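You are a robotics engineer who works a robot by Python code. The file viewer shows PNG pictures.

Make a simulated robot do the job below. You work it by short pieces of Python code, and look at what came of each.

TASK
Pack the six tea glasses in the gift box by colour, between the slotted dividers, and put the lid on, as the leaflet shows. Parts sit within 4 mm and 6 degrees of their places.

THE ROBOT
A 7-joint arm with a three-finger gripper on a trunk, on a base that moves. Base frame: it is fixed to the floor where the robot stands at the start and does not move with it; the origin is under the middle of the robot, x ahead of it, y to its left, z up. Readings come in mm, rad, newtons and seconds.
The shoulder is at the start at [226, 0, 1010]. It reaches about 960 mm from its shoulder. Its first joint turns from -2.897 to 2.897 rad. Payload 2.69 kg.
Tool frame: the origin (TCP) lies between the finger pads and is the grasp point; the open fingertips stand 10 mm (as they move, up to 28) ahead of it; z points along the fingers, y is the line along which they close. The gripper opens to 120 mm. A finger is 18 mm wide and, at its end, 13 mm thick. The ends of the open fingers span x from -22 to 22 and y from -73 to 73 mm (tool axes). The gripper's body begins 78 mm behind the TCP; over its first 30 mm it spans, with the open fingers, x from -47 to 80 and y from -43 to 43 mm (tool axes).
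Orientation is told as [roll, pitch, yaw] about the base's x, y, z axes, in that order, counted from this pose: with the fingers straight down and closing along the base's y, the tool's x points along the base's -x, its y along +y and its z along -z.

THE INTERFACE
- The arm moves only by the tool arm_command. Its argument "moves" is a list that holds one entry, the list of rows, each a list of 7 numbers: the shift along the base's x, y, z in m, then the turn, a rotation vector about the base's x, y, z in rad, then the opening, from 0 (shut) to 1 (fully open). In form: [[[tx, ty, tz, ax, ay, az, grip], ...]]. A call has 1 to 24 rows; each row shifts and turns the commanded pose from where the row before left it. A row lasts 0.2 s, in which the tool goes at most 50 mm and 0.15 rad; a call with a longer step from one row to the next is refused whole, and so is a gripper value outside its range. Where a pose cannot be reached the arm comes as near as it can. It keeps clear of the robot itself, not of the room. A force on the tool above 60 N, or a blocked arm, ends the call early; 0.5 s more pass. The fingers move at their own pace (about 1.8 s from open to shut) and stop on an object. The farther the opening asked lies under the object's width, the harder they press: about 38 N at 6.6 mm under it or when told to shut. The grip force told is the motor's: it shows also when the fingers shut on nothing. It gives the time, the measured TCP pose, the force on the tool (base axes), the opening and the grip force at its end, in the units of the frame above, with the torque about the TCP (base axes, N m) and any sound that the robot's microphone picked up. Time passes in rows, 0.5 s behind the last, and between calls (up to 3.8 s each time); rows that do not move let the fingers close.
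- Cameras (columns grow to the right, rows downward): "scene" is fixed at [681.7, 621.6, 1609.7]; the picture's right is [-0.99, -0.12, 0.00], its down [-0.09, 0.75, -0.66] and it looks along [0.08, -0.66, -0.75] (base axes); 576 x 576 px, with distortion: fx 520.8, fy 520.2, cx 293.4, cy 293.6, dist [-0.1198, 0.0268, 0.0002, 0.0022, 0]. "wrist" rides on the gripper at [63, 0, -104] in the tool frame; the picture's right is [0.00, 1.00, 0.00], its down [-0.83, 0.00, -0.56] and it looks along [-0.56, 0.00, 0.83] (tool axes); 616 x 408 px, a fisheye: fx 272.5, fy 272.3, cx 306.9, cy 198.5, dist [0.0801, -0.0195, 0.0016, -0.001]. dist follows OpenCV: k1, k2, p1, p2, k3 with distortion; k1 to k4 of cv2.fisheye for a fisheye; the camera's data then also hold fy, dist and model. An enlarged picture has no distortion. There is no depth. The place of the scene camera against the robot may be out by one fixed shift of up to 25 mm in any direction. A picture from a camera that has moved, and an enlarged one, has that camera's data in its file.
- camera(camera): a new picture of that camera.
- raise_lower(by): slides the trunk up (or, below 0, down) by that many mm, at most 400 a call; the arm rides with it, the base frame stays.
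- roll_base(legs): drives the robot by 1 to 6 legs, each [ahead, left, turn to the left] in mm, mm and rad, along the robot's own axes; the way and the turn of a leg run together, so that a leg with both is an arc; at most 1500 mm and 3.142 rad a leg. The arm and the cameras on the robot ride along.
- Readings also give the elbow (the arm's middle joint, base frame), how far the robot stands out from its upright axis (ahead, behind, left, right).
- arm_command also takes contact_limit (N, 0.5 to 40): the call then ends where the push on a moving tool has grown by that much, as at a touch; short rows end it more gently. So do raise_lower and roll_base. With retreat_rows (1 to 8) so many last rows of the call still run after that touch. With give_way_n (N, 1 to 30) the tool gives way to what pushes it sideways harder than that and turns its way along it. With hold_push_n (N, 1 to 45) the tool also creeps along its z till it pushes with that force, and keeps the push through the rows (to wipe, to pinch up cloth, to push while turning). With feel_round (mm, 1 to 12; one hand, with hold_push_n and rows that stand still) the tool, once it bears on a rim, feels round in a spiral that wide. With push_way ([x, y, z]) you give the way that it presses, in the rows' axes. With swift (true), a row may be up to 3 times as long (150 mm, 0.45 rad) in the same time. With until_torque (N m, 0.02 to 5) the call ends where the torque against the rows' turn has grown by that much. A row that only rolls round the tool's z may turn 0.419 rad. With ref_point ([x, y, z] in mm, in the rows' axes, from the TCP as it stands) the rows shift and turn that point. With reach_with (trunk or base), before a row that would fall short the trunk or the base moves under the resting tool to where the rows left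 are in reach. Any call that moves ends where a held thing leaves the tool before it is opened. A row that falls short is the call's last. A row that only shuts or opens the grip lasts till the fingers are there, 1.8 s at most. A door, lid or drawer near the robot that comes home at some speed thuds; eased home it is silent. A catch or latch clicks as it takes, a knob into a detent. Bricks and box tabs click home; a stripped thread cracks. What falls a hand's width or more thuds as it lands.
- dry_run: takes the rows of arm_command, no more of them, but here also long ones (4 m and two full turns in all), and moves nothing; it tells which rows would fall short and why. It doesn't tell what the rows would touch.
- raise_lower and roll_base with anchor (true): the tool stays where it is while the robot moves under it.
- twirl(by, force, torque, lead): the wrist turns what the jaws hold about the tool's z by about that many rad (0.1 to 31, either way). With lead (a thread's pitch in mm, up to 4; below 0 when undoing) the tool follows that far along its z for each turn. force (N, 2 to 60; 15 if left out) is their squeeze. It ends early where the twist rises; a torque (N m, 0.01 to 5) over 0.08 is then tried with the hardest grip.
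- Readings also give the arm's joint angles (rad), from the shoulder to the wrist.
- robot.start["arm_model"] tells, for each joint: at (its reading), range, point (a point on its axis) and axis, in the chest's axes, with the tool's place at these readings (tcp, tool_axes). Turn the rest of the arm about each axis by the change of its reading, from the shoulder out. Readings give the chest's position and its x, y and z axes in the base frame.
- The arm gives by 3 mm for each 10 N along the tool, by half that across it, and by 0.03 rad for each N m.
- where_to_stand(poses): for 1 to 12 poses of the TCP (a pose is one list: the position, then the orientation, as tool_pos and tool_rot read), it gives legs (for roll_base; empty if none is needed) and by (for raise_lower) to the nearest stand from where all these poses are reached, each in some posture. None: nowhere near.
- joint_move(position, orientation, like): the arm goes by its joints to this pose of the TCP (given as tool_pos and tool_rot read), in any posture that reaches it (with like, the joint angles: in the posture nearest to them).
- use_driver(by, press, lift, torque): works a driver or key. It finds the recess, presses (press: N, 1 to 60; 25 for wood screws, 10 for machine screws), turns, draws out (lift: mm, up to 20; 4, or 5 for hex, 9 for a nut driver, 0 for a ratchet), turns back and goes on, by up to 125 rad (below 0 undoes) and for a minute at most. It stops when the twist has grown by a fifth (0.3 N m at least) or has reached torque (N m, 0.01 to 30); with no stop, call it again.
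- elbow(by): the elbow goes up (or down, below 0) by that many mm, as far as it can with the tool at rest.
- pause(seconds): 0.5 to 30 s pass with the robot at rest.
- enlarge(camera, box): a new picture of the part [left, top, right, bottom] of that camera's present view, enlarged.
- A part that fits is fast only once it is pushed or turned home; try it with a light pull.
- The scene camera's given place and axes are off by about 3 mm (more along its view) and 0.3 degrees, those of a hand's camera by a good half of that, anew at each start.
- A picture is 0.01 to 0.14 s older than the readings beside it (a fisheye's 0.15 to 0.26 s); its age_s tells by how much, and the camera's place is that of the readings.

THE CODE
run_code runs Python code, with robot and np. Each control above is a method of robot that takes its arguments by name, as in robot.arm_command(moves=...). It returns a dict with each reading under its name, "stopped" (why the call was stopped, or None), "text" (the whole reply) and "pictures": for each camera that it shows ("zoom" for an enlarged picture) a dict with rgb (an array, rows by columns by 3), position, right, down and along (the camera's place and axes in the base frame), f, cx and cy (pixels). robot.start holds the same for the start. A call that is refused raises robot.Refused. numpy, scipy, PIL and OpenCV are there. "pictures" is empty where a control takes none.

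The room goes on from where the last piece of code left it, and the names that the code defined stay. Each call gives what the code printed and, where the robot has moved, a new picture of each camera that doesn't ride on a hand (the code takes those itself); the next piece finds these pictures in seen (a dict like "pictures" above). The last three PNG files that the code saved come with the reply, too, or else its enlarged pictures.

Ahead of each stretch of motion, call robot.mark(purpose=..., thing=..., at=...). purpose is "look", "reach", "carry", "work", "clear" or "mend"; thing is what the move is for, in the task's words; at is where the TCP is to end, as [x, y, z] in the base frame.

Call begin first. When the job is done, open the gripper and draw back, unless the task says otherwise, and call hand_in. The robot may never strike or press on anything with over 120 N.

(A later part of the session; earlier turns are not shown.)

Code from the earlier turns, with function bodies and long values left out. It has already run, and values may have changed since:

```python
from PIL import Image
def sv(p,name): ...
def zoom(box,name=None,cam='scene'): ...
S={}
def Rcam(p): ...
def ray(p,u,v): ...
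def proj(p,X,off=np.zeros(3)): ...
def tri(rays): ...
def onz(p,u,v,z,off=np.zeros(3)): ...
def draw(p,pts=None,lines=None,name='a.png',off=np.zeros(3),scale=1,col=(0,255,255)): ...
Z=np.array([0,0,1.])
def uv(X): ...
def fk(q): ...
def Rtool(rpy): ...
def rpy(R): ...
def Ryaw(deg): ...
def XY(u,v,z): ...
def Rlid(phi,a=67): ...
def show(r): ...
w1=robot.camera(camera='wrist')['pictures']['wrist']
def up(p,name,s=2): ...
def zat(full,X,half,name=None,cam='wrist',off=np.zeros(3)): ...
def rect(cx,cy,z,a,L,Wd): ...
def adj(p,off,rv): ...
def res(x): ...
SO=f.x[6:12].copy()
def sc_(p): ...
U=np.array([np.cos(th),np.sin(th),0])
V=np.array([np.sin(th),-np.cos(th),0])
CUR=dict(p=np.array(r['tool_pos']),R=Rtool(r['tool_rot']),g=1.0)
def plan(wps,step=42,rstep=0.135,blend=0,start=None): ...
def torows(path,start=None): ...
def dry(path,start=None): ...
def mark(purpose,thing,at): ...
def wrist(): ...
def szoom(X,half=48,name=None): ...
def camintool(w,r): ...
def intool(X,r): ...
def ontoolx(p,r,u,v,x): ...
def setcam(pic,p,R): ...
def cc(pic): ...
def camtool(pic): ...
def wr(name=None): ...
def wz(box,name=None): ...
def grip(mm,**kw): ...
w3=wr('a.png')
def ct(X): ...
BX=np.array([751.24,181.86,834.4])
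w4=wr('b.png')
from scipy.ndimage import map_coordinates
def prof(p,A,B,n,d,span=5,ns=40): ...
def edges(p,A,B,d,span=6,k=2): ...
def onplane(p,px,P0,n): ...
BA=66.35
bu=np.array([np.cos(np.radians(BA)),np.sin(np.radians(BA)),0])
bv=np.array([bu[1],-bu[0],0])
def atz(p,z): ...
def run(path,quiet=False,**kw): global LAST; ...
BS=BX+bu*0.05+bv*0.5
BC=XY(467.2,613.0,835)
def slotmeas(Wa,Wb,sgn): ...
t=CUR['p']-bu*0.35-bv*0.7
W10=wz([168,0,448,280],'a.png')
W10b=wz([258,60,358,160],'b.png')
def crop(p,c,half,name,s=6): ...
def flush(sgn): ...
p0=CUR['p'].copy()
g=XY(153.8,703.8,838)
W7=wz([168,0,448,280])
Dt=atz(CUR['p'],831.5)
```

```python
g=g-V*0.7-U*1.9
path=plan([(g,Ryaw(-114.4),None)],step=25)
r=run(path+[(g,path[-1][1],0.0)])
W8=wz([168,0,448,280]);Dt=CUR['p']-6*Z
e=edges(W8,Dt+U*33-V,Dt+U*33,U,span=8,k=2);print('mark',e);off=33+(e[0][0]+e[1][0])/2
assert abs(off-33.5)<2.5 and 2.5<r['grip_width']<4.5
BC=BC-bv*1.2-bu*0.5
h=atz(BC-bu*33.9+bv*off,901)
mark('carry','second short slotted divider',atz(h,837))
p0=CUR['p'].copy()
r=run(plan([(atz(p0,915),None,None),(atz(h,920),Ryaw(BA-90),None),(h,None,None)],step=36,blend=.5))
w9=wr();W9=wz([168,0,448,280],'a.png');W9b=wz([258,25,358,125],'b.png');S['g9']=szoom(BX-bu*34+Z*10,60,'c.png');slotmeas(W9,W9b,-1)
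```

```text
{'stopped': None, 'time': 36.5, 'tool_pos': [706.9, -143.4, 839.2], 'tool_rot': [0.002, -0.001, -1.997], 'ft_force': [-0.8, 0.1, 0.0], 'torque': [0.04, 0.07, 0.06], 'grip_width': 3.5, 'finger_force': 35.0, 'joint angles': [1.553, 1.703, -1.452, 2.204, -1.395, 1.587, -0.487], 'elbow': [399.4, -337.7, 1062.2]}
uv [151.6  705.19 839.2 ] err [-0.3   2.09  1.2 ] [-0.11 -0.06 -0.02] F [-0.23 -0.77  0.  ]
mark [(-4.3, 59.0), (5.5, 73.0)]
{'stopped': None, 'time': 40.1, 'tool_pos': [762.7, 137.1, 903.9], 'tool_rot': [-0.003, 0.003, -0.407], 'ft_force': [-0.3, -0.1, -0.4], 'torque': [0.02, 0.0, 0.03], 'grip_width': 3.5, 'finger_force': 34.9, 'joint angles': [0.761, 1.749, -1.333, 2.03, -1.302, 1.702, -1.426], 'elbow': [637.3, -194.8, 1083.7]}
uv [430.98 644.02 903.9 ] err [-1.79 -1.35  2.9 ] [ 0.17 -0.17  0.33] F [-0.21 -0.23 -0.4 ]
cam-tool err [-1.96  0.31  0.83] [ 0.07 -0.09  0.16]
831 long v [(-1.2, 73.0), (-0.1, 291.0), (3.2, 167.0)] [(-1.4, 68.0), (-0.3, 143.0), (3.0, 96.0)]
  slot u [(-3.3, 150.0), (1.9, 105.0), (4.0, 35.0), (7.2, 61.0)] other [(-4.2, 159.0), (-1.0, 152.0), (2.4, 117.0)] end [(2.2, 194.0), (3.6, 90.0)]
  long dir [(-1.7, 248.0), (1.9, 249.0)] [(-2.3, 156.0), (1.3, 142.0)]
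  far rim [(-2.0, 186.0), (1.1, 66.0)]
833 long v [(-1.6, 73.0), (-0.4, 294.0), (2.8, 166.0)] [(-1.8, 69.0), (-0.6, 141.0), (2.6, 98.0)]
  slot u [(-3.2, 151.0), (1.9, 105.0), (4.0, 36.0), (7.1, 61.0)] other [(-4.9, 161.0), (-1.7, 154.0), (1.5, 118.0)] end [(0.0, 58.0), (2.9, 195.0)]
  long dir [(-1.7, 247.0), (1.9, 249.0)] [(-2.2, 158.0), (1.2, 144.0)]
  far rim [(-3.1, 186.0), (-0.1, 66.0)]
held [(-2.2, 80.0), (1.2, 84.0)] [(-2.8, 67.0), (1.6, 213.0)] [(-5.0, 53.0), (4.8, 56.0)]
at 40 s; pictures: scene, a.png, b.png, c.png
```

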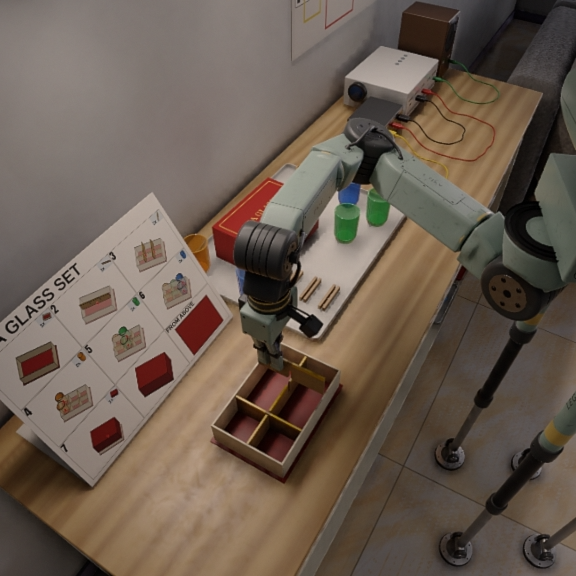

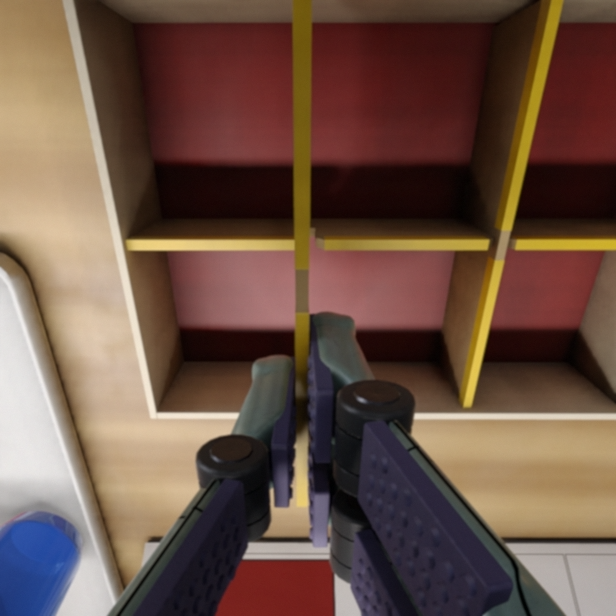

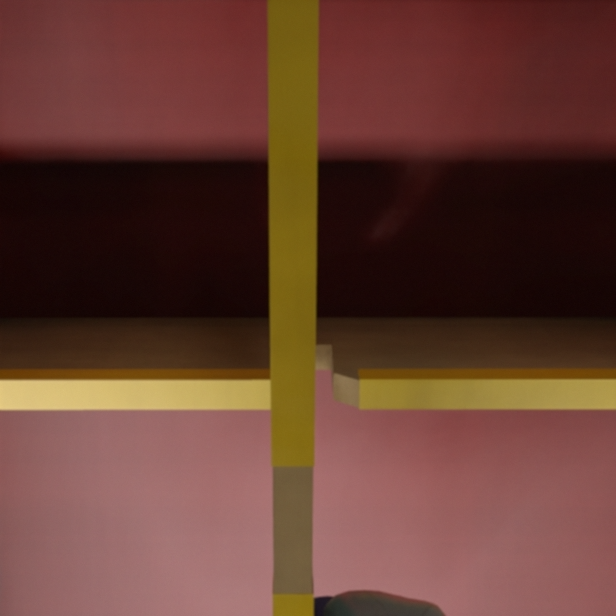

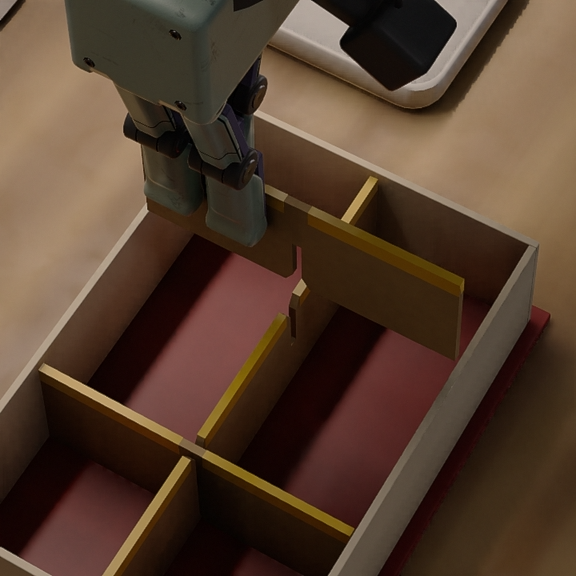

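```python
t=CUR['p']+bu*2.5+bv*1.5
r=run(plan([(atz(t,893.5),None,None)],step=6))
w9=wr();W9=wz([168,0,448,280]);W9b=wz([258,25,358,125],'b.png');slotmeas(W9,W9b,-1)
```

```text
{'stopped': None, 'time': 41.0, 'tool_pos': [766.4, 138.2, 894.4], 'tool_rot': [0.002, 0.001, -0.411], 'ft_force': [-0.6, -1.1, -0.8], 'torque': [-0.03, 0.01, 0.01], 'grip_width': 3.5, 'finger_force': 35.0, 'joint angles': [0.756, 1.74, -1.349, 2.028, -1.318, 1.691, -1.426], 'elbow': [639.8, -196.2, 1077.6]}
uv [433.47 646.97 894.4 ] err [-1.8  0.1  0.9] [0.06 0.11 0.1 ] F [-1.25 -0.11 -0.8 ]
cam-tool err [-3.58 -0.33  0.7 ] [ 0.09 -0.08  0.08]
831 long v [(-2.6, 78.0), (-1.4, 283.0), (2.0, 134.0)] [(-2.7, 71.0), (-1.5, 80.0), (1.8, 71.0)]
  slot u [(-4.3, 259.0), (-3.2, 133.0), (1.8, 92.0), (5.5, 61.0)] other [(-4.9, 156.0), (-1.6, 143.0), (1.7, 107.0)] end [(-1.0, 181.0), (0.6, 89.0)]
  long dir [(-1.7, 233.0), (1.9, 223.0)] [(-2.2, 146.0), (1.4, 141.0)]
  far rim [(-2.1, 174.0), (1.0, 62.0)]
833 long v [(-2.9, 79.0), (-1.7, 281.0), (1.6, 136.0)] [(-3.0, 71.0), (-1.9, 83.0), (1.4, 73.0)]
  slot u [(-4.3, 260.0), (-3.1, 132.0), (1.8, 93.0), (5.4, 61.0)] other [(-5.6, 157.0), (-2.4, 144.0), (0.8, 107.0)] end [(-0.2, 182.0), (1.4, 90.0)]
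  long dir [(-1.7, 235.0), (1.9, 226.0)] [(-2.2, 148.0), (1.3, 143.0)]
  far rim [(-3.2, 177.0), (-0.2, 62.0)]
held [(-2.2, 84.0), (1.2, 90.0)] [(-2.8, 62.0), (1.6, 198.0)] [(-5.0, 49.0), (4.8, 51.0)]
at 41 s; pictures: scene, b.png
```

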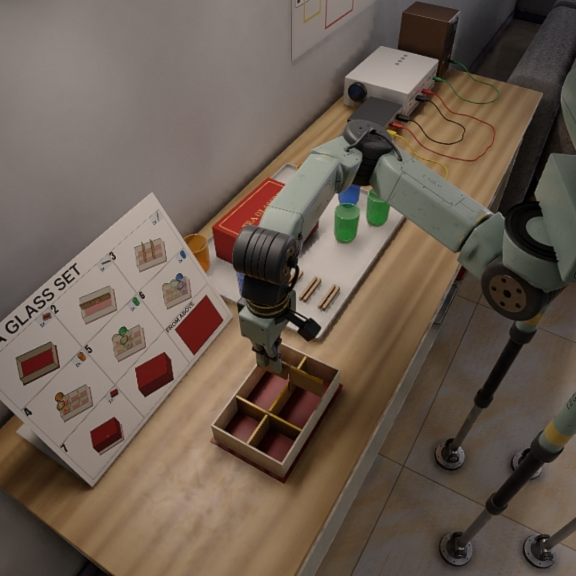

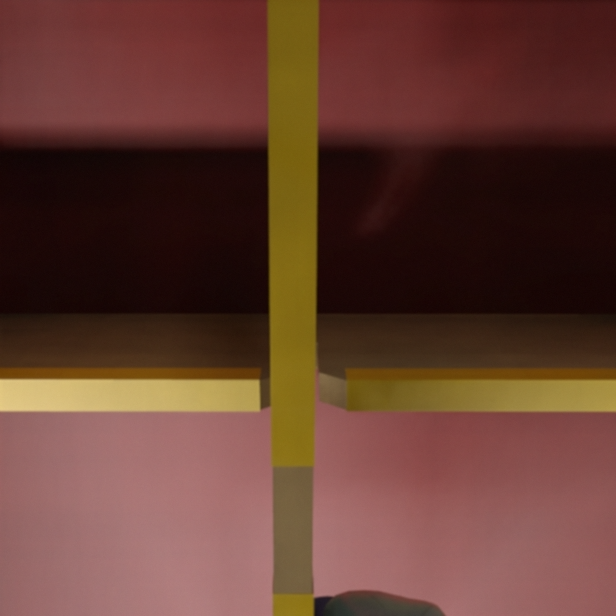

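```python
t=CUR['p']+bu*0.7+bv*0.2
r=run(plan([(atz(t,889),None,None),(atz(t,866),None,None)],step=6),contact_limit=4)
if not r['stopped']:
    mark('work','second short slotted divider',atz(t,837))
    r=run(plan([(atz(t,833.5),None,None)],step=5),contact_limit=12)
w10=wr();W10=wz([168,0,448,280],'b.png');flush(-1)
```

```text
{'stopped': None, 'time': 42.7, 'tool_pos': [767.0, 139.5, 867.6], 'tool_rot': [0.0, 0.001, -0.411], 'ft_force': [1.5, 0.4, 0.1], 'torque': [-0.02, -0.01, -0.04], 'grip_width': 3.5, 'finger_force': 34.6, 'joint angles': [0.754, 1.709, -1.403, 2.047, -1.37, 1.656, -1.419], 'elbow': [640.7, -197.9, 1063.4]}
uv [434.9 647.  867.6] err [-1.07 -0.07  1.6 ] [ 0.06 -0.    0.1 ] F [0.97 1.21 0.1 ]
{'stopped': None, 'time': 44.6, 'tool_pos': [768.2, 139.8, 837.8], 'tool_rot': [0.002, 0.0, -0.411], 'ft_force': [0.5, 1.0, 10.3], 'torque': [-0.01, 0.03, 0.02], 'grip_width': 3.5, 'finger_force': 34.9, 'joint angles': [0.754, 1.674, -1.463, 2.058, -1.428, 1.62, -1.419], 'elbow': [645.5, -198.3, 1050.0]}
uv [435.66 647.98 837.8 ] err [-0.31  0.91  4.3 ] [0.   0.11 0.1 ] F [ 1.12  0.06 10.3 ]
cam-tool err [-0.53  1.95  4.52] [-0.02 -0.05  0.06]
long v [(-0.7, 120.0), (2.7, 216.0)] [(-0.2, 181.0), (3.2, 139.0)]
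slot u [(-2.6, 184.0), (0.7, 149.0), (4.0, 165.0), (7.0, 183.0)]
short u [(0.5, 161.0), (2.6, 1.0), (3.8, 85.0)] [(-2.8, 1.0), (0.4, 86.0), (3.7, 97.0)]
mark v [(-1.0, 44.0), (2.0, 142.0)]
at 45 s; pictures: scene, b.png, a.png
```

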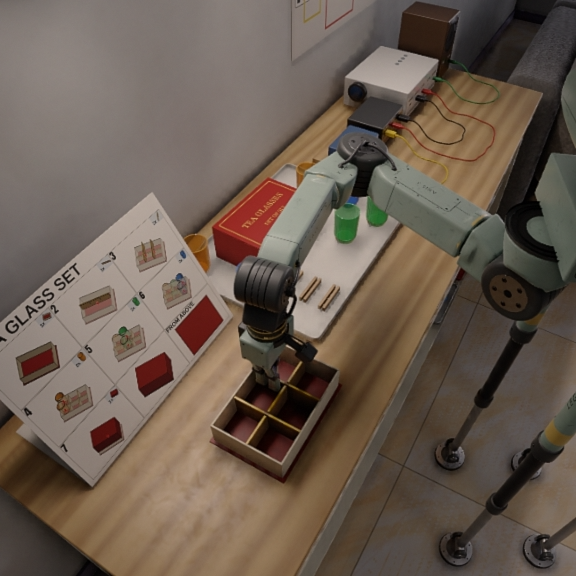

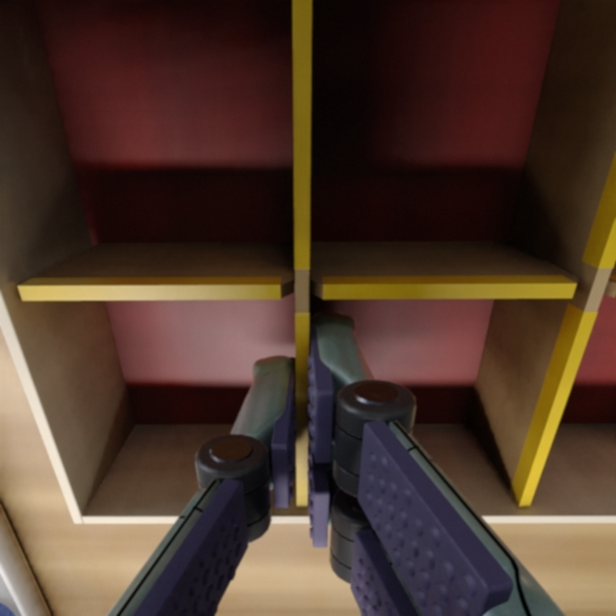

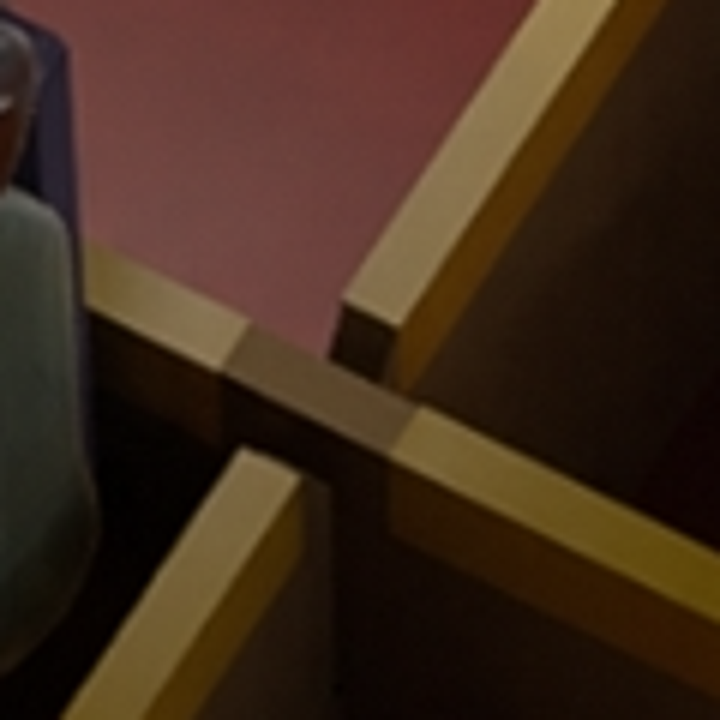

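```python
SO[:3]+= -2.7*V+0.2*U
def circ(c,rad,a): return np.array(c)+rad*np.c_[np.cos(a),np.sin(a),0*a]
def rimscore(p,c,rad,a):
    im=p['rgb'].astype(float)
    def smp(r_):
        q=proj(p,circ(c,r_,a));ok=(q[:,0]>1)&(q[:,1]>1)&(q[:,0]<im.shape[1]-2)&(q[:,1]<im.shape[0]-2)
        return np.stack([map_coordinates(im[...,k],[q[:,1],q[:,0]],order=1,mode='nearest') for k in range(3)],1),ok
    o,ok=smp(rad+.6);m1,_=smp(rad-.6);m2,_=smp(rad-1.4);i,_=smp(rad-2.6)
    return (np.sqrt(np.linalg.norm(o-m1,axis=1))+np.sqrt(np.linalg.norm(i-m2,axis=1)))[ok].mean()
def fitcirc(pts):
    pts=np.array(pts);A=np.c_[2*pts[:,:2],np.ones(len(pts))];s=np.linalg.lstsq(A,(pts[:,:2]**2).sum(1),rcond=None)[0];return np.array([s[0],s[1],pts[0,2]]),np.sqrt(s[2]+s[0]**2+s[1]**2)
g2=sc_(S['gl2']);g1=sc_(S['gl'])
for zz in (858,862,866):
    c,rad=fitcirc([onz(g2,*px,zz) for px in [(353,320),(436,260),(519,318),(438,378)]]);print(zz,uv(c),rad)
    c,rad=fitcirc([onz(w3,px[0]/2-.25,px[1]/2-.25,zz) for px in [(797,10),(822,118),(880,182),(970,211),(1060,176),(1110,100),(1124,20)]]);print('  w3',uv(c),rad)
for px in [(153,193),(233,318)]:
    o,d=ray(sc_(S['full']),*px);print([uv(o+d*(zz-o[2])/d[2]) for zz in(780,1000,1040)])
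print(uv(tri([ray(sc_(S['full']),233,318),ray(w1,193.5,222),ray(w4,461,236)])[0]))
```

```text
858 [256.4 805.9 858. ] 29.475135661218957
  w3 [262.88 805.62 858.  ] 32.018005778298914
862 [259.54 803.57 862.  ] 29.319928305151336
  w3 [262.22 802.9  862.  ] 30.496960372935963
866 [262.67 801.23 866.  ] 29.164720949090476
  w3 [261.55 800.19 866.  ] 28.97591496760848
[array([  88.18, 1230.75,  780.  ]), array([ 288.5 , 1002.67, 1000.  ]), array([ 324.92,  961.2 , 1040.  ])]
[array([329.34, 806.76, 780.  ]), array([ 466.32,  690.03, 1000.  ]), array([ 491.23,  668.81, 1040.  ])]
[326.46 807.56 782.66]
at 45 s; pictures: none, as the robot has not moved
```

```python
from scipy.optimize import minimize
G={};a_=np.linspace(0,2*np.pi,120,endpoint=False)
ims=[]
for n,p,px in [('amber2',g1,(94,102)),('blue2',g1,(315,141)),('green2',g1,(468,236)),('green1',g1,(298,322)),('blue1',g2,(436,319)),('amber1',g2,(115,165))]:
    c=onz(p,*px,865)
    f=minimize(lambda x:-rimscore(p,c+[x[0],x[1],0],29.2+x[2],a_),[0,0,0],method='Nelder-Mead',options=dict(initial_simplex=np.r_[[[0,0,0]],np.eye(3)*.7]))
    G[n]=c+[f.x[0],f.x[1],0];print(n,uv(G[n]),29.2+f.x[2],f.x)
draw(g2,lines=[circ(G[n],29.2,np.linspace(0,6.3,60)) for n in('amber1','blue1')],name='a.png',scale=2)
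sl=sc_(S['lid'])
for zz in (873,875,877):
    L=np.array([onz(sl,*px,zz) for px in [(34,264),(287,380),(529,131),(291,36)]]);print(zz,[uv(x)[:2] for x in L],[round(np.linalg.norm(L[i]-L[i-1]),1) for i in range(4)])
print([uv(onz(sl,*px,783)) for px in [(55,400),(293,514),(522,267)]])
sf=sc_(S['full'])
for n,px,z in [('front edge',(297,575),780),('back edge',(200,230),780),('back edge',(335,103),780),('back corner',(0,428),780),('tray near +u',(318,341),790),('tray near -u',(411,205),790),('tray far -u',(287,163),790)]: print(n,uv(onz(sf,*px,z)))
def Rpsi(psi): return Ryaw(BA-90+psi)
g=atz(G['amber1'],868.5);p0=CUR['p'].copy()
path=plan([(atz(p0,880),None,20),(atz(p0,925),None,70),(XY(250,760,945),Rpsi(12),None),(atz(g,945),Rpsi(25),None),(atz(g,920),None,None)],step=38,blend=.8);dry(path+plan([(g,None,None)],start=dict(p=path[-1][0],R=path[-1][1],g=.6)))
```

```text
amber2 [-101.71  872.17  865.  ] 29.10888555540773 [ 0.34  0.08 -0.09]
blue2 [-127.3   766.91  865.  ] 29.026785167363226 [-0.17  0.01 -0.17]
green2 [-97.36 675.75 865.  ] 29.119850820488182 [ 0.04  0.08 -0.08]
green1 [ -3.51 715.18 865.  ] 28.98160651108375 [ 0.06  0.6  -0.22]
blue1 [262.23 802.21 865.  ] 29.146381650636283 [ 0.56 -0.35 -0.05]
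amber1 [255.69 948.16 865.  ] 29.84130872407941 [ 0.01 -0.18  0.64]
873 [array([201.61, 941.5 ]), array([208.08, 796.14]), array([ -5.64, 786.78]), array([-12.73, 932.08])] [np.float64(214.5), np.float64(145.5), np.float64(213.9), np.float64(145.5)]
875 [array([203.35, 939.94]), array([209.81, 794.98]), array([ -3.34, 785.64]), array([-10.41, 930.55])] [np.float64(214.0), np.float64(145.1), np.float64(213.4), np.float64(145.1)]
877 [array([205.1 , 938.39]), array([211.54, 793.81]), array([ -1.04, 784.5 ]), array([ -8.1 , 929.02])] [np.float64(213.4), np.float64(144.7), np.float64(212.8), np.float64(144.7)]
[array([201.41, 941.42, 783.  ]), array([207.38, 796.91, 783.  ]), array([ -5.61, 786.77, 783.  ])]
front edge [689.69 447.5  780.  ]
back edge [ 143.95 1032.15  780.  ]
back edge [-579.56 1033.87  780.  ]
back corner [ 759.82 1029.95  780.  ]
tray near +u [299.12 624.02 790.  ]
tray near -u [-193.31  622.33  790.  ]
tray far -u [-191.81  985.71  790.  ]
every row is in reach
at 45 s; pictures: scene, a.png
```

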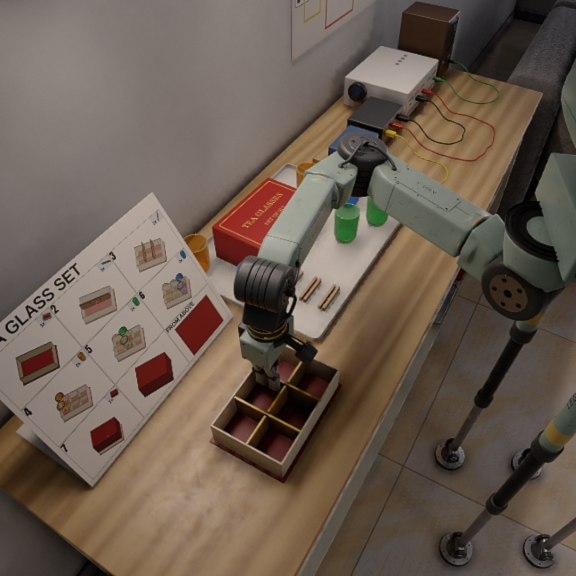

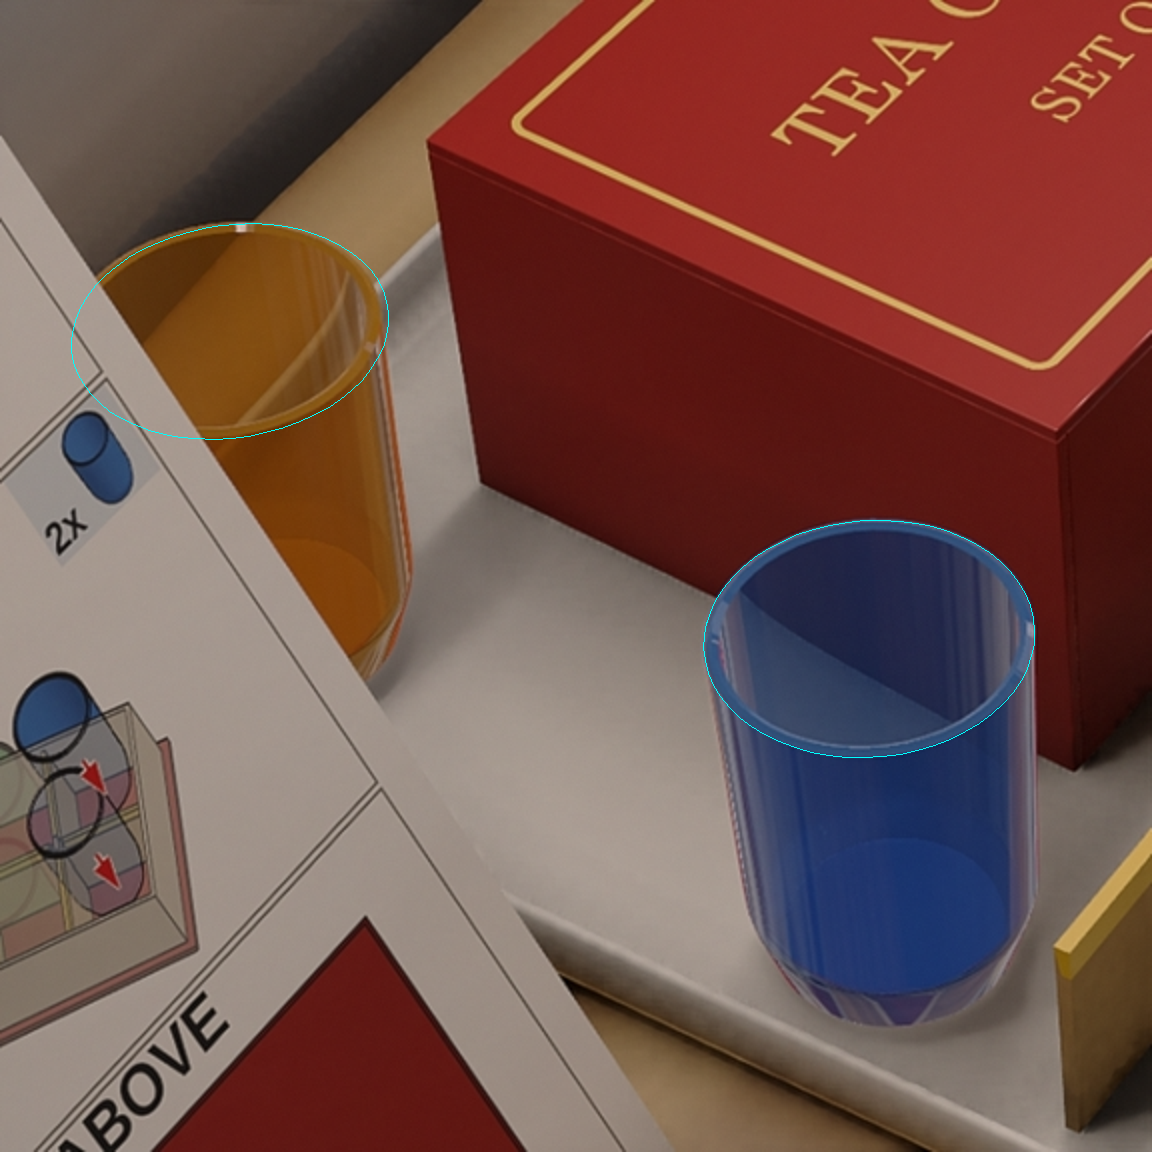

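```python
p0=CUR['p'].copy()
mark('clear','second short slotted divider',atz(p0,890))
run([(atz(p0,837.3),CUR['R'],0),(atz(p0,837.3),CUR['R'],20/120)],quiet=True)
g=atz(G['amber1'],868.5)
mark('reach','first amber glass',g)
path=plan([(atz(p0,880),None,20),(atz(p0,920),None,70),(XY(252,770,945),Rpsi(12),None),(atz(g,942),Rpsi(15),None),(atz(g,912),None,None)],step=36,blend=.7)
r=run(path)
wg=wr('a.png');S['g11']=szoom(g+Z*30,70,'b.png');S['g12']=szoom(BX-25*Z,80,'c.png')
def fitrim(p,c,free_z=False):
    best=max(((rimscore(p,c+[dx,dy,0],29.1,a_),dx,dy) for dx in np.arange(-5,5.1,1) for dy in np.arange(-5,5.1,1)))
    f=minimize(lambda x:-rimscore(p,c+[x[0],x[1],x[2]*3*free_z],29.1,a_),[best[1],best[2],0],method='Nelder-Mead',options=dict(initial_simplex=np.array([best[1],best[2],0])+np.r_[[[0,0,0]],np.eye(3)*.5]))
    return c+[f.x[0],f.x[1],f.x[2]*3*free_z]
Wg=wz([208,40,408,240]);c=fitrim(Wg,G['amber1']);print(uv(c),uv(c-G['amber1']),uv(fitrim(Wg,G['amber1'],True)))
```

```text
{'stopped': None, 'time': 48.9, 'tool_pos': [972.9, -148.5, 911.8], 'tool_rot': [0.0, 0.0, -0.152], 'ft_force': [-0.4, -0.8, -0.3], 'torque': [0.02, 0.0, -0.03], 'grip_width': 70.7, 'finger_force': 0.1, 'joint angles': [0.829, 1.778, -1.503, 1.098, -1.417, 1.723, -2.702], 'elbow': [622.7, -214.3, 1084.3]}
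uv [253.42 950.98 911.8 ] err [-2.27  2.82 -0.2 ] [ 0.    0.   -0.06] F [-0.89 -0.05 -0.3 ]
cam-tool err [-1.86  4.39 -0.82] [-0.16  0.   -0.23]
[257.95 942.91 865.  ] [ 2.26 -5.25  0.  ] [257.92 942.93 864.91]
at 49 s; pictures: scene, a.png, b.png, c.png
```

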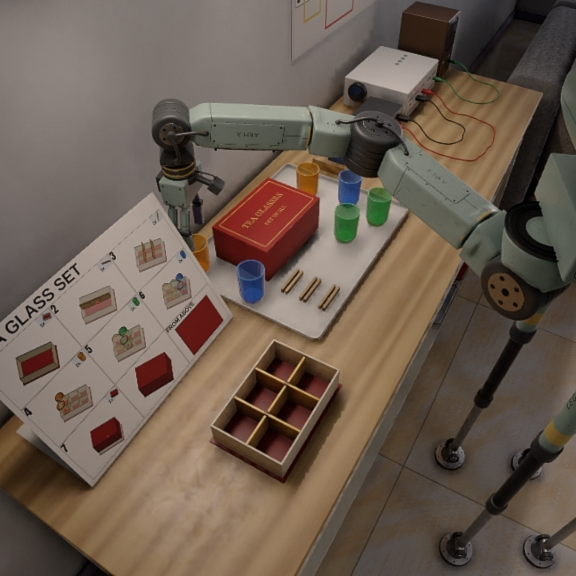

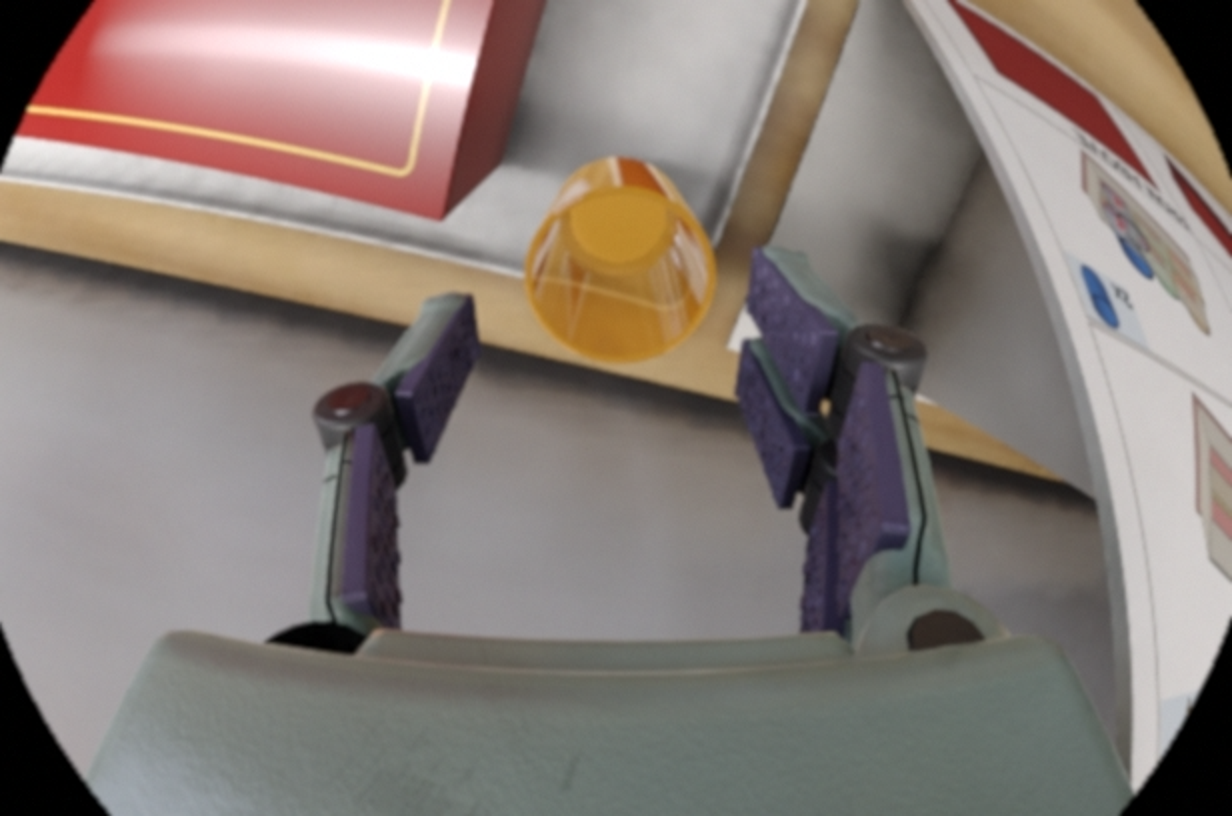

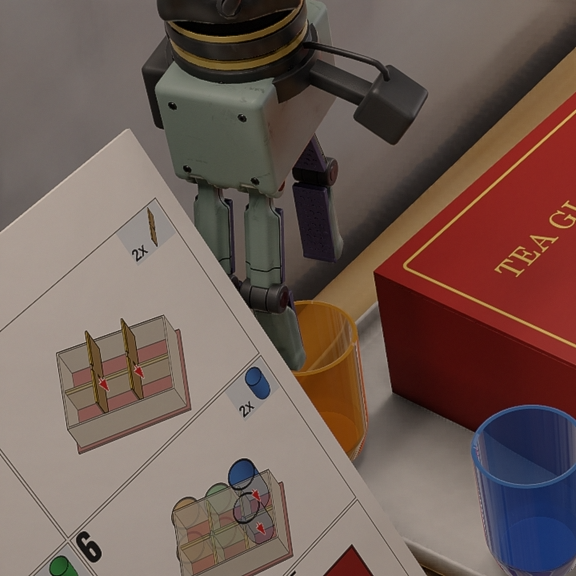

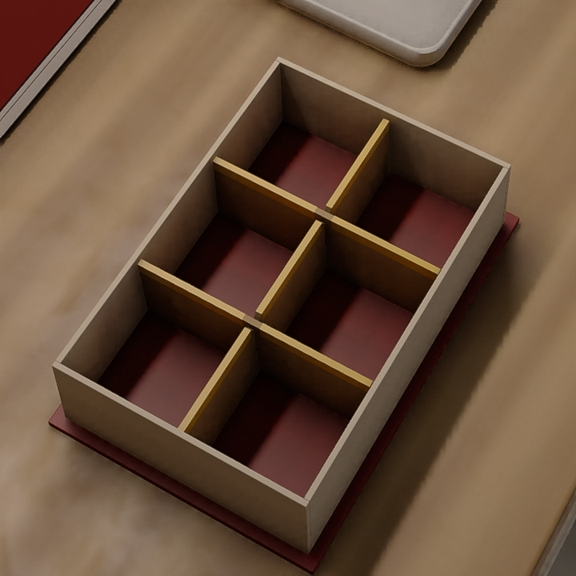

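```python
def boxpose(pic,c0,a0):
    p=sc_(pic);c=atz(c0,834.6);a=np.radians(a0)
    for it in range(3):
        u=np.array([np.cos(a),np.sin(a),0]);v=np.array([u[1],-u[0],0])
        def mid(A,B,d):
            o,col=prof(p,A,B,161,d,8);l=col.sum(1);k=15
            s=[min(l[i-12:i+13].mean()-l[i-24:i-17].mean(),l[i-12:i+13].mean()-l[i+18:i+25].mean()) for i in range(25,136)];i=int(np.argmax(s))+25
            e=edges(p,A+d*o[i],B+d*o[i],d,span=2.5);return o[i]+(e[0][0]+e[1][0])/2
        n1=mid(c-v*67.5-u*90,c-v*67.5-u*30,v);n2=mid(c-v*67.5+u*30,c-v*67.5+u*90,v);e=mid(c+u*101.4-v*55,c+u*101.4+v*55,u)
        c=c+v*(n1+n2)/2+u*e;a-=(n2-n1)/120
    return c,np.degrees(a)
print([ (uv(c),a) for c,a in (boxpose(S['box'],BC,66.3),boxpose(S['g12'],BC,66.3))])
BC,BA2=boxpose(S['g12'],BC,66.3)
g=atz(G['amber1']+U*1.5-V*3.8,868)
r=run(plan([(atz(g,900),None,None),(g,None,None)],step=22))
wg=wr('a.png');Wg=wz([198,60,418,280]);c=fitrim(Wg,atz(g,865));print(uv(c-g),uv(fitrim(Wg,c,True)-g))
```

```text
[(array([467.75, 613.45, 834.6 ]), np.float64(66.5864788975654)), (array([468.55, 614.03, 834.6 ]), np.float64(67.04007048537731))]
{'stopped': None, 'time': 50.1, 'tool_pos': [967.8, -144.3, 869.5], 'tool_rot': [0.0, -0.002, -0.152], 'ft_force': [-0.4, 0.5, 0.2], 'torque': [0.0, 0.04, 0.02], 'grip_width': 70.7, 'finger_force': 0.1, 'joint angles': [0.86, 1.723, -1.531, 1.182, -1.447, 1.662, -2.66], 'elbow': [618.3, -227.9, 1065.8]}
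uv [255.23 944.63 869.5 ] err [-1.97  0.27  1.5 ] [-0.11  0.03 -0.06] F [ 0.3  -0.57  0.2 ]
cam-tool err [-1.7   1.02  1.19] [-0.28 -0.02 -0.13]
[ 0.02  0.01 -3.  ] [ 0.06  0.14 -3.31]
at 50 s; pictures: scene, a.png
```

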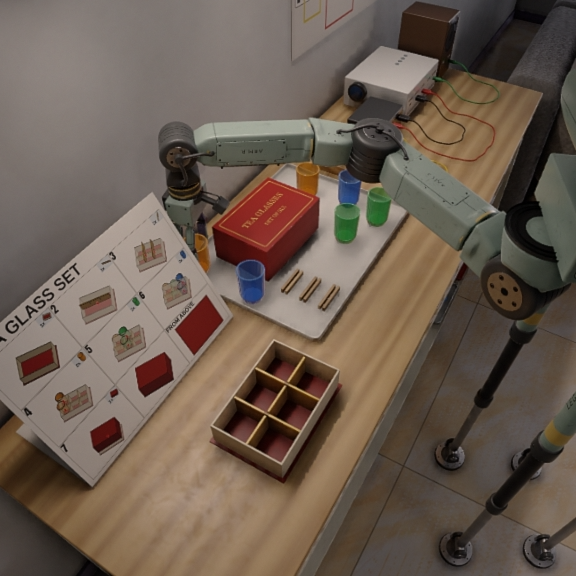

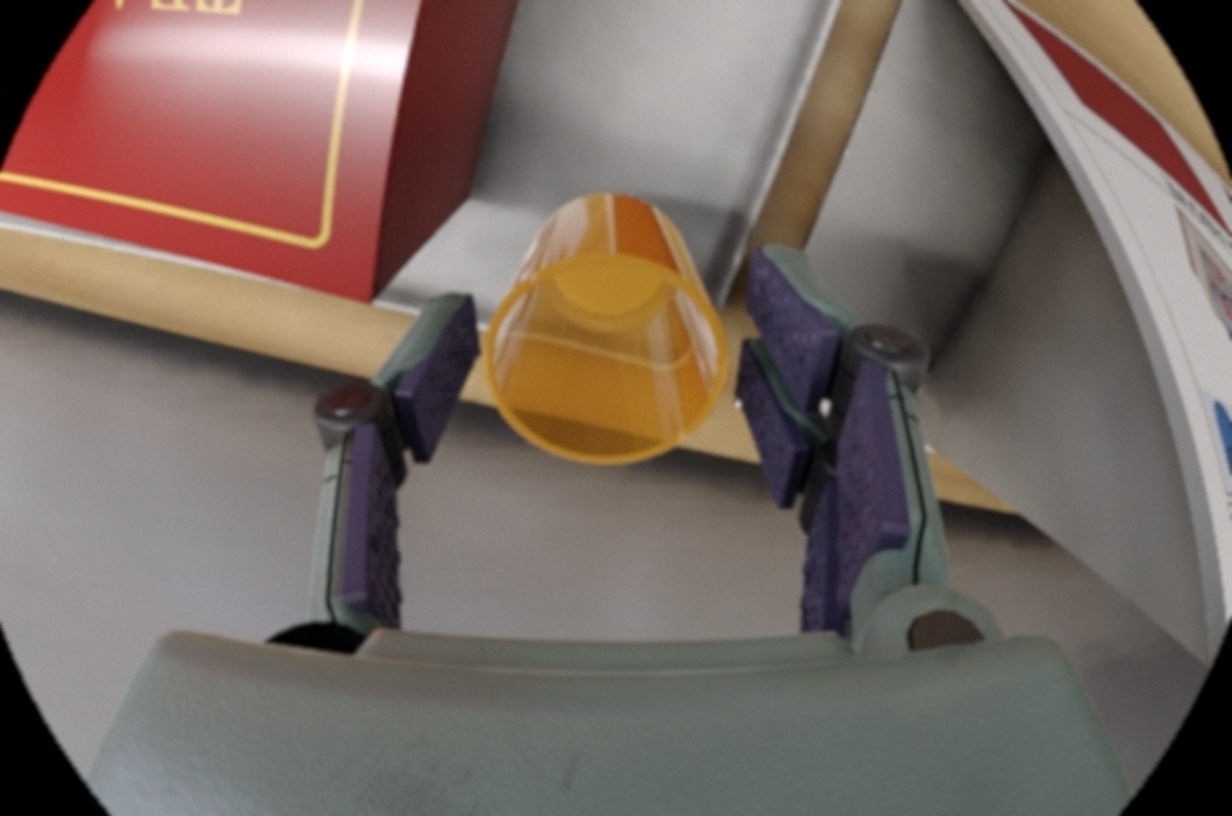

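```python
def cell(col,row):
    a=np.radians(BA2);u=np.array([np.cos(a),np.sin(a),0]);v=np.array([u[1],-u[0],0]);return BC+u*67.6*col+v*33.8*row
r=grip(54.5)
h=atz(cell(1,-1),930)
mark('carry','first amber glass',atz(h,867))
p0=CUR['p'].copy()
path=plan([(atz(p0,978),None,None),(XY(262,765,978),Rpsi(8),None),(atz(h,960),Rpsi(-15),None),(h,None,None)],step=34,blend=.6)
r=run(path)
wg=wr('a.png');Wg=wz([168,0,448,280],'b.png');print(uv(fitrim(Wg,CUR['p']-3.3*Z)-CUR['p']));szoom(h-60*Z,70,'c.png')
```

```text
{'stopped': None, 'time': 50.9, 'tool_pos': [967.7, -144.5, 869.6], 'tool_rot': [0.0, -0.002, -0.152], 'ft_force': [-0.3, 0.3, 0.5], 'torque': [0.01, -0.01, -0.01], 'grip_width': 55.7, 'finger_force': 2.8, 'joint angles': [0.862, 1.723, -1.531, 1.182, -1.447, 1.662, -2.66], 'elbow': [616.6, -228.5, 1065.5]}
uv [255.   944.61 869.6 ] err [-2.19  0.26  1.6 ] [-0.11  0.03 -0.06] F [ 0.15 -0.4   0.5 ]
{'stopped': None, 'time': 55.6, 'tool_pos': [745.0, 256.5, 931.3], 'tool_rot': [0.0, 0.004, -0.669], 'ft_force': [-0.3, 0.2, -0.8], 'torque': [0.01, 0.01, 0.0], 'grip_width': 55.7, 'finger_force': 3.5, 'joint angles': [0.456, 1.906, -1.396, 1.888, -1.196, 1.621, -1.0], 'elbow': [677.2, -100.6, 1131.7]}
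uv [533.31 580.   931.3 ] err [-2.46  0.53  1.3 ] [0.22 0.06 0.32] F [ 0.06 -0.35 -0.8 ]
cam-tool err [-3.43  0.89  0.98] [ 0.21 -0.02  0.32]
[-1.17  2.27 -3.3 ]
at 56 s; pictures: scene, a.png, b.png, c.png
```

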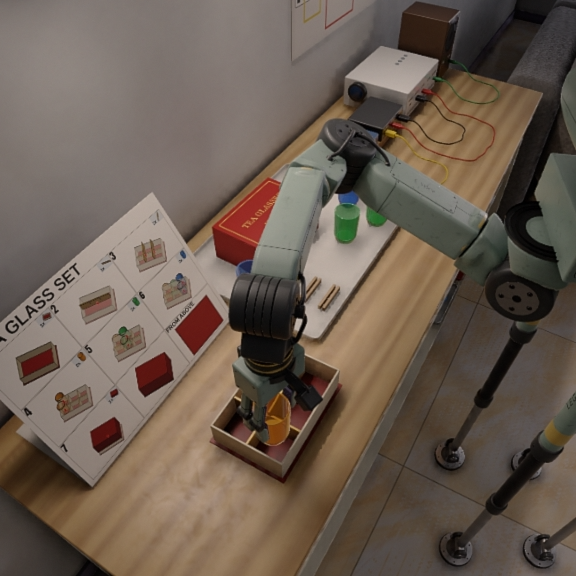

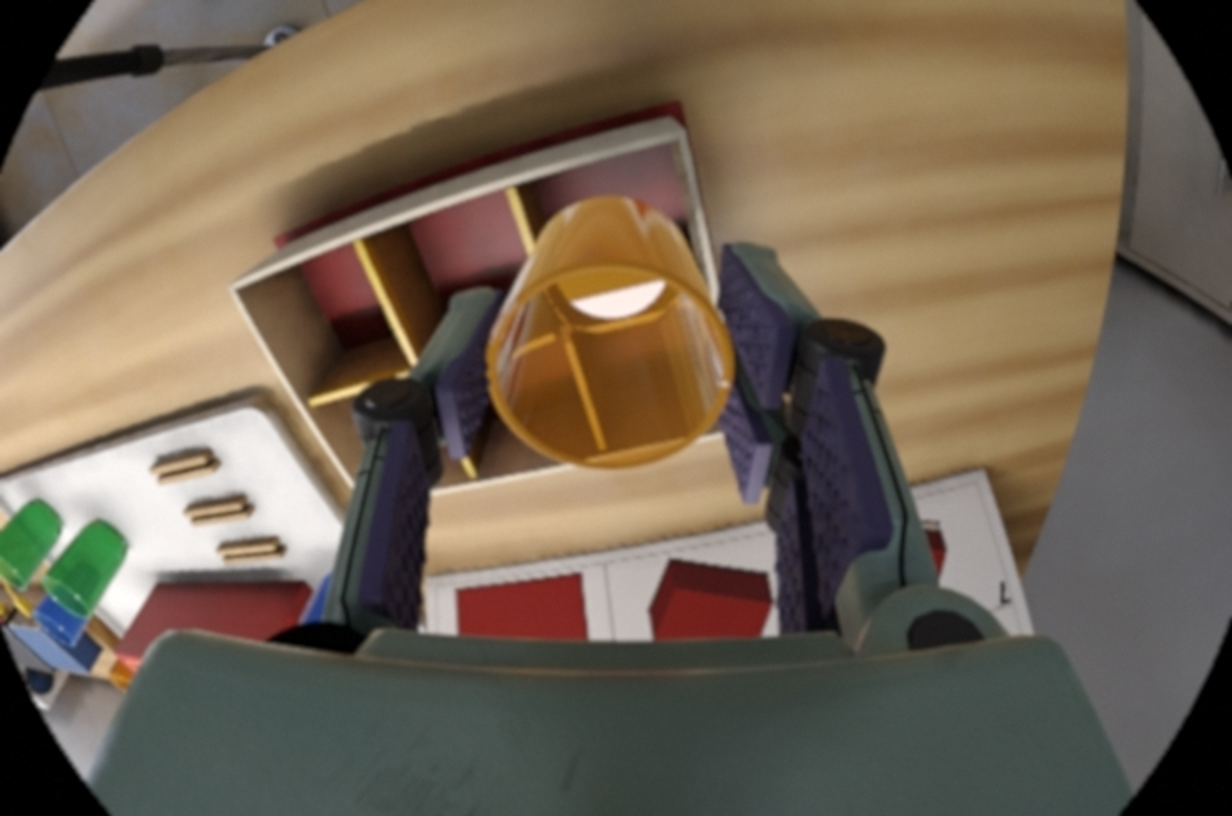

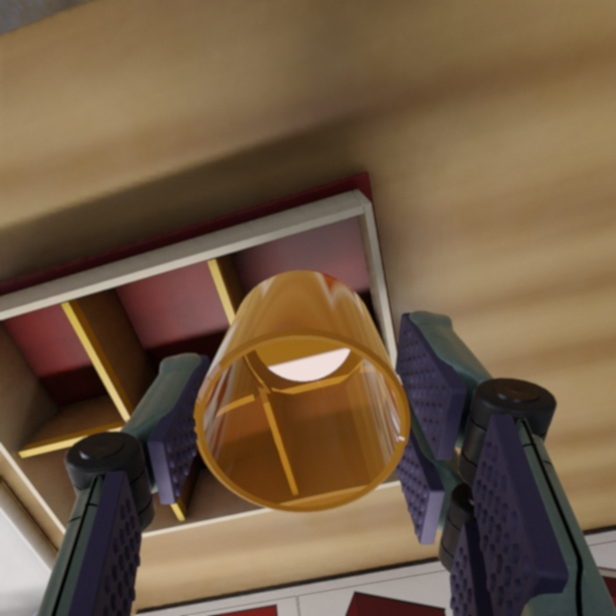

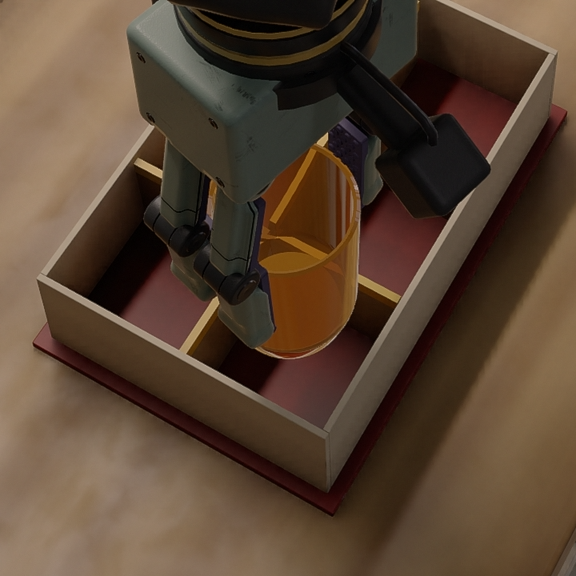

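```python
def boxaxes():
    a=np.radians(BA2);u=np.array([np.cos(a),np.sin(a),0]);return u,np.array([u[1],-u[0],0])
def boxlines():
    u,v=boxaxes();L=[]
    for l,w_ in((205.8,137.8),(200,132)):
        q=rect(BC[0],BC[1],835,np.radians(BA2),l,w_);L.append(np.r_[q,q[:1]])
    D=atz(BC,831.3);L.append([D-u*99,D+u*99])
    for s in(-1,1): L.append([D+s*u*33.8-v*65,D+s*u*33.8+v*65])
    return L
c=fitrim(Wg,CUR['p']-3.3*Z,True);print(uv(c-CUR['p']),ct(c))
draw(Wg,lines=boxlines()+[circ(c,29.1,np.linspace(0,6.3,60)),circ(c-68*Z,29.1,np.linspace(0,6.3,60))],name='a.png',scale=2)
u,v=boxaxes();K=atz(cell(1,-1),835)
print(edges(Wg,K-v*33.7-u*30,K-v*33.7+u*25,v,k=3),edges(Wg,K+u*33.9-v*28,K+u*33.9-v*5,u,k=3),edges(Wg,K-u*33.8-v*28-3.7*Z,K-u*33.8-v*15-3.7*Z,u,k=3))
```

```text
[-1.38  3.14 -4.67] [-3.39 -0.52  4.67]
[(-5.7, 19.0), (-0.8, 64.0), (2.1, 135.0)] [(-1.2, 47.0), (1.9, 108.0), (2.9, 37.0)] [(-5.7, 1.0), (0.9, 100.0), (4.6, 165.0)]
at 56 s; pictures: a.png
```

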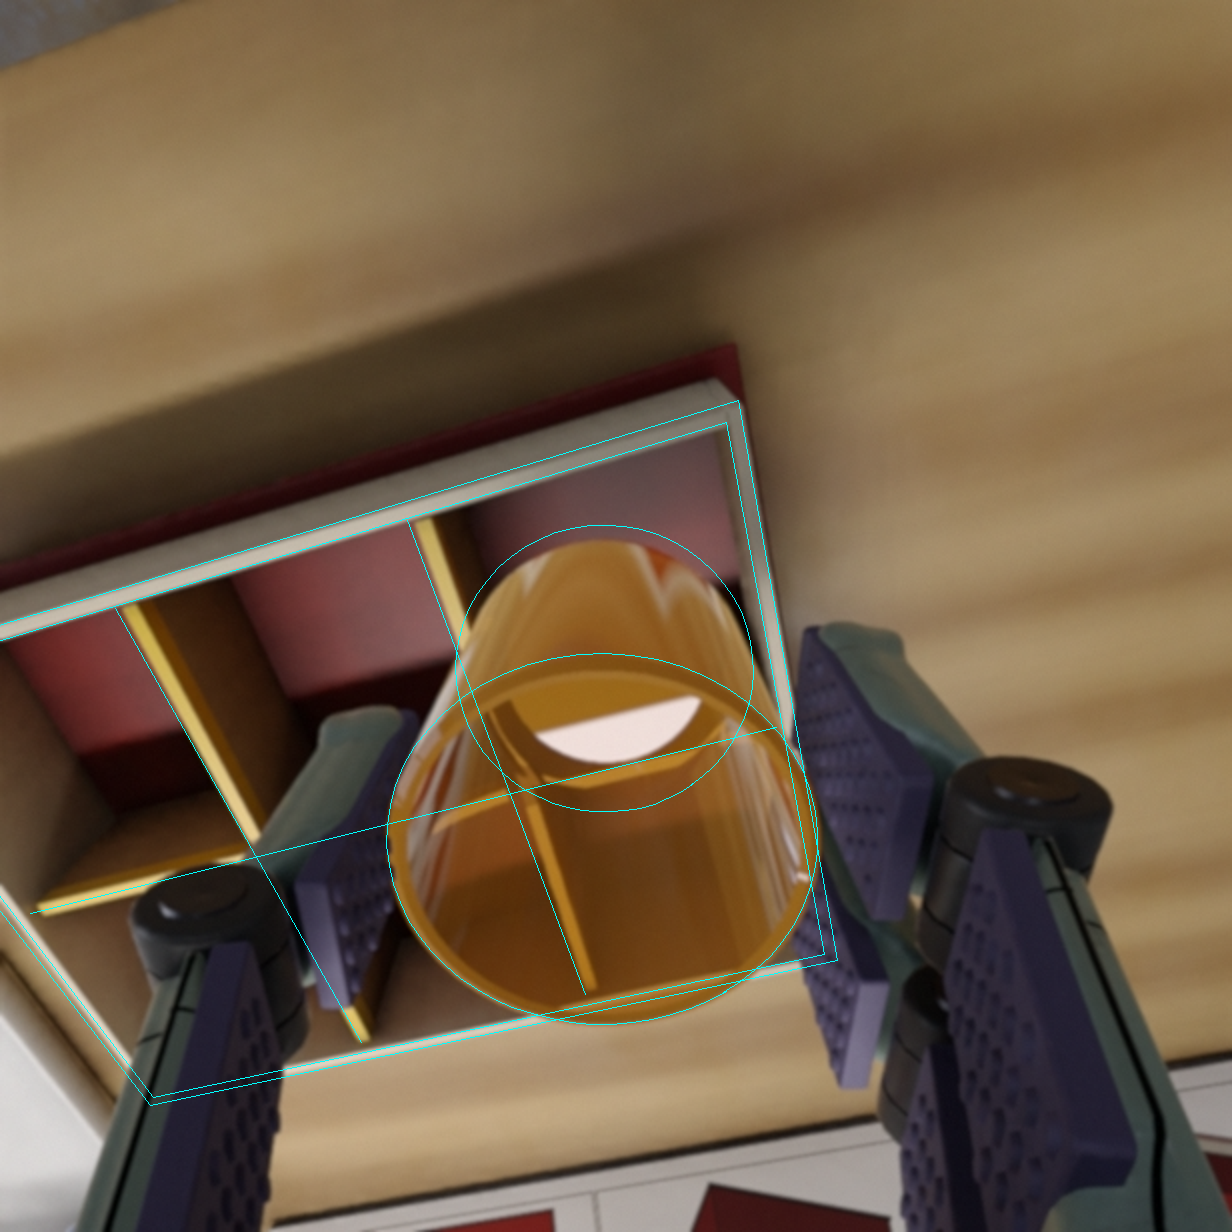

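```python
def ring(c,n,rad,a):
    n=n/np.linalg.norm(n);e1=np.cross(n,V);e1/=np.linalg.norm(e1);e2=np.cross(n,e1);return c+rad*(np.cos(a)[:,None]*e1+np.sin(a)[:,None]*e2)
def rs2(p,c,n,rad):
    im=p['rgb'].astype(float)
    def smp(r_):
        q=proj(p,ring(c,n,r_,a_));return np.stack([map_coordinates(im[...,k],[q[:,1],q[:,0]],order=1,mode='nearest') for k in range(3)],1)
    return (np.sqrt(np.linalg.norm(smp(rad+.5)-smp(rad-.5),axis=1))+np.sqrt(np.linalg.norm(smp(rad-2.5)-smp(rad-1.5),axis=1))).mean()
Wh=wz([232,90,382,240])
best=None
for t0 in(-.05,0,.05):
    x0=np.array([0,0,0,0,t0*30])
    f=minimize(lambda x:-rs2(Wh,c+U*x[0]+V*x[1]+Z*x[2],Z+U*x[3]/30+V*x[4]/30,29.1),x0,method='Nelder-Mead',options=dict(initial_simplex=x0+np.r_[[[0]*5],np.eye(5)*.7]))
    print(f.fun,f.x)
    if best is None or f.fun<best.fun: best=f
x=best.x;c2=c+U*x[0]+V*x[1]+Z*x[2];n=Z+U*x[3]/30+V*x[4]/30;aa=np.linspace(0,6.3,60)
LL=[ring(c2,n,29.1,aa),ring(c2-n*68,n,29.1,aa),ring(c2-n*82,n,23,aa)]
draw(Wh,lines=LL,name='a.png',scale=2)
sg=sc_(szoom(h-45*Z,48));draw(sg,lines=LL,name='b.png',scale=2)
```

```text
-13.530742488823853 [-0.04  0.83 -0.22  0.08 -2.09]
-14.842528744573944 [ 0.08  0.12 -0.11 -0.01 -0.1 ]
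-14.811769244671533 [0.54 0.17 0.41 0.57 0.63]
at 56 s; pictures: a.png, b.png
```

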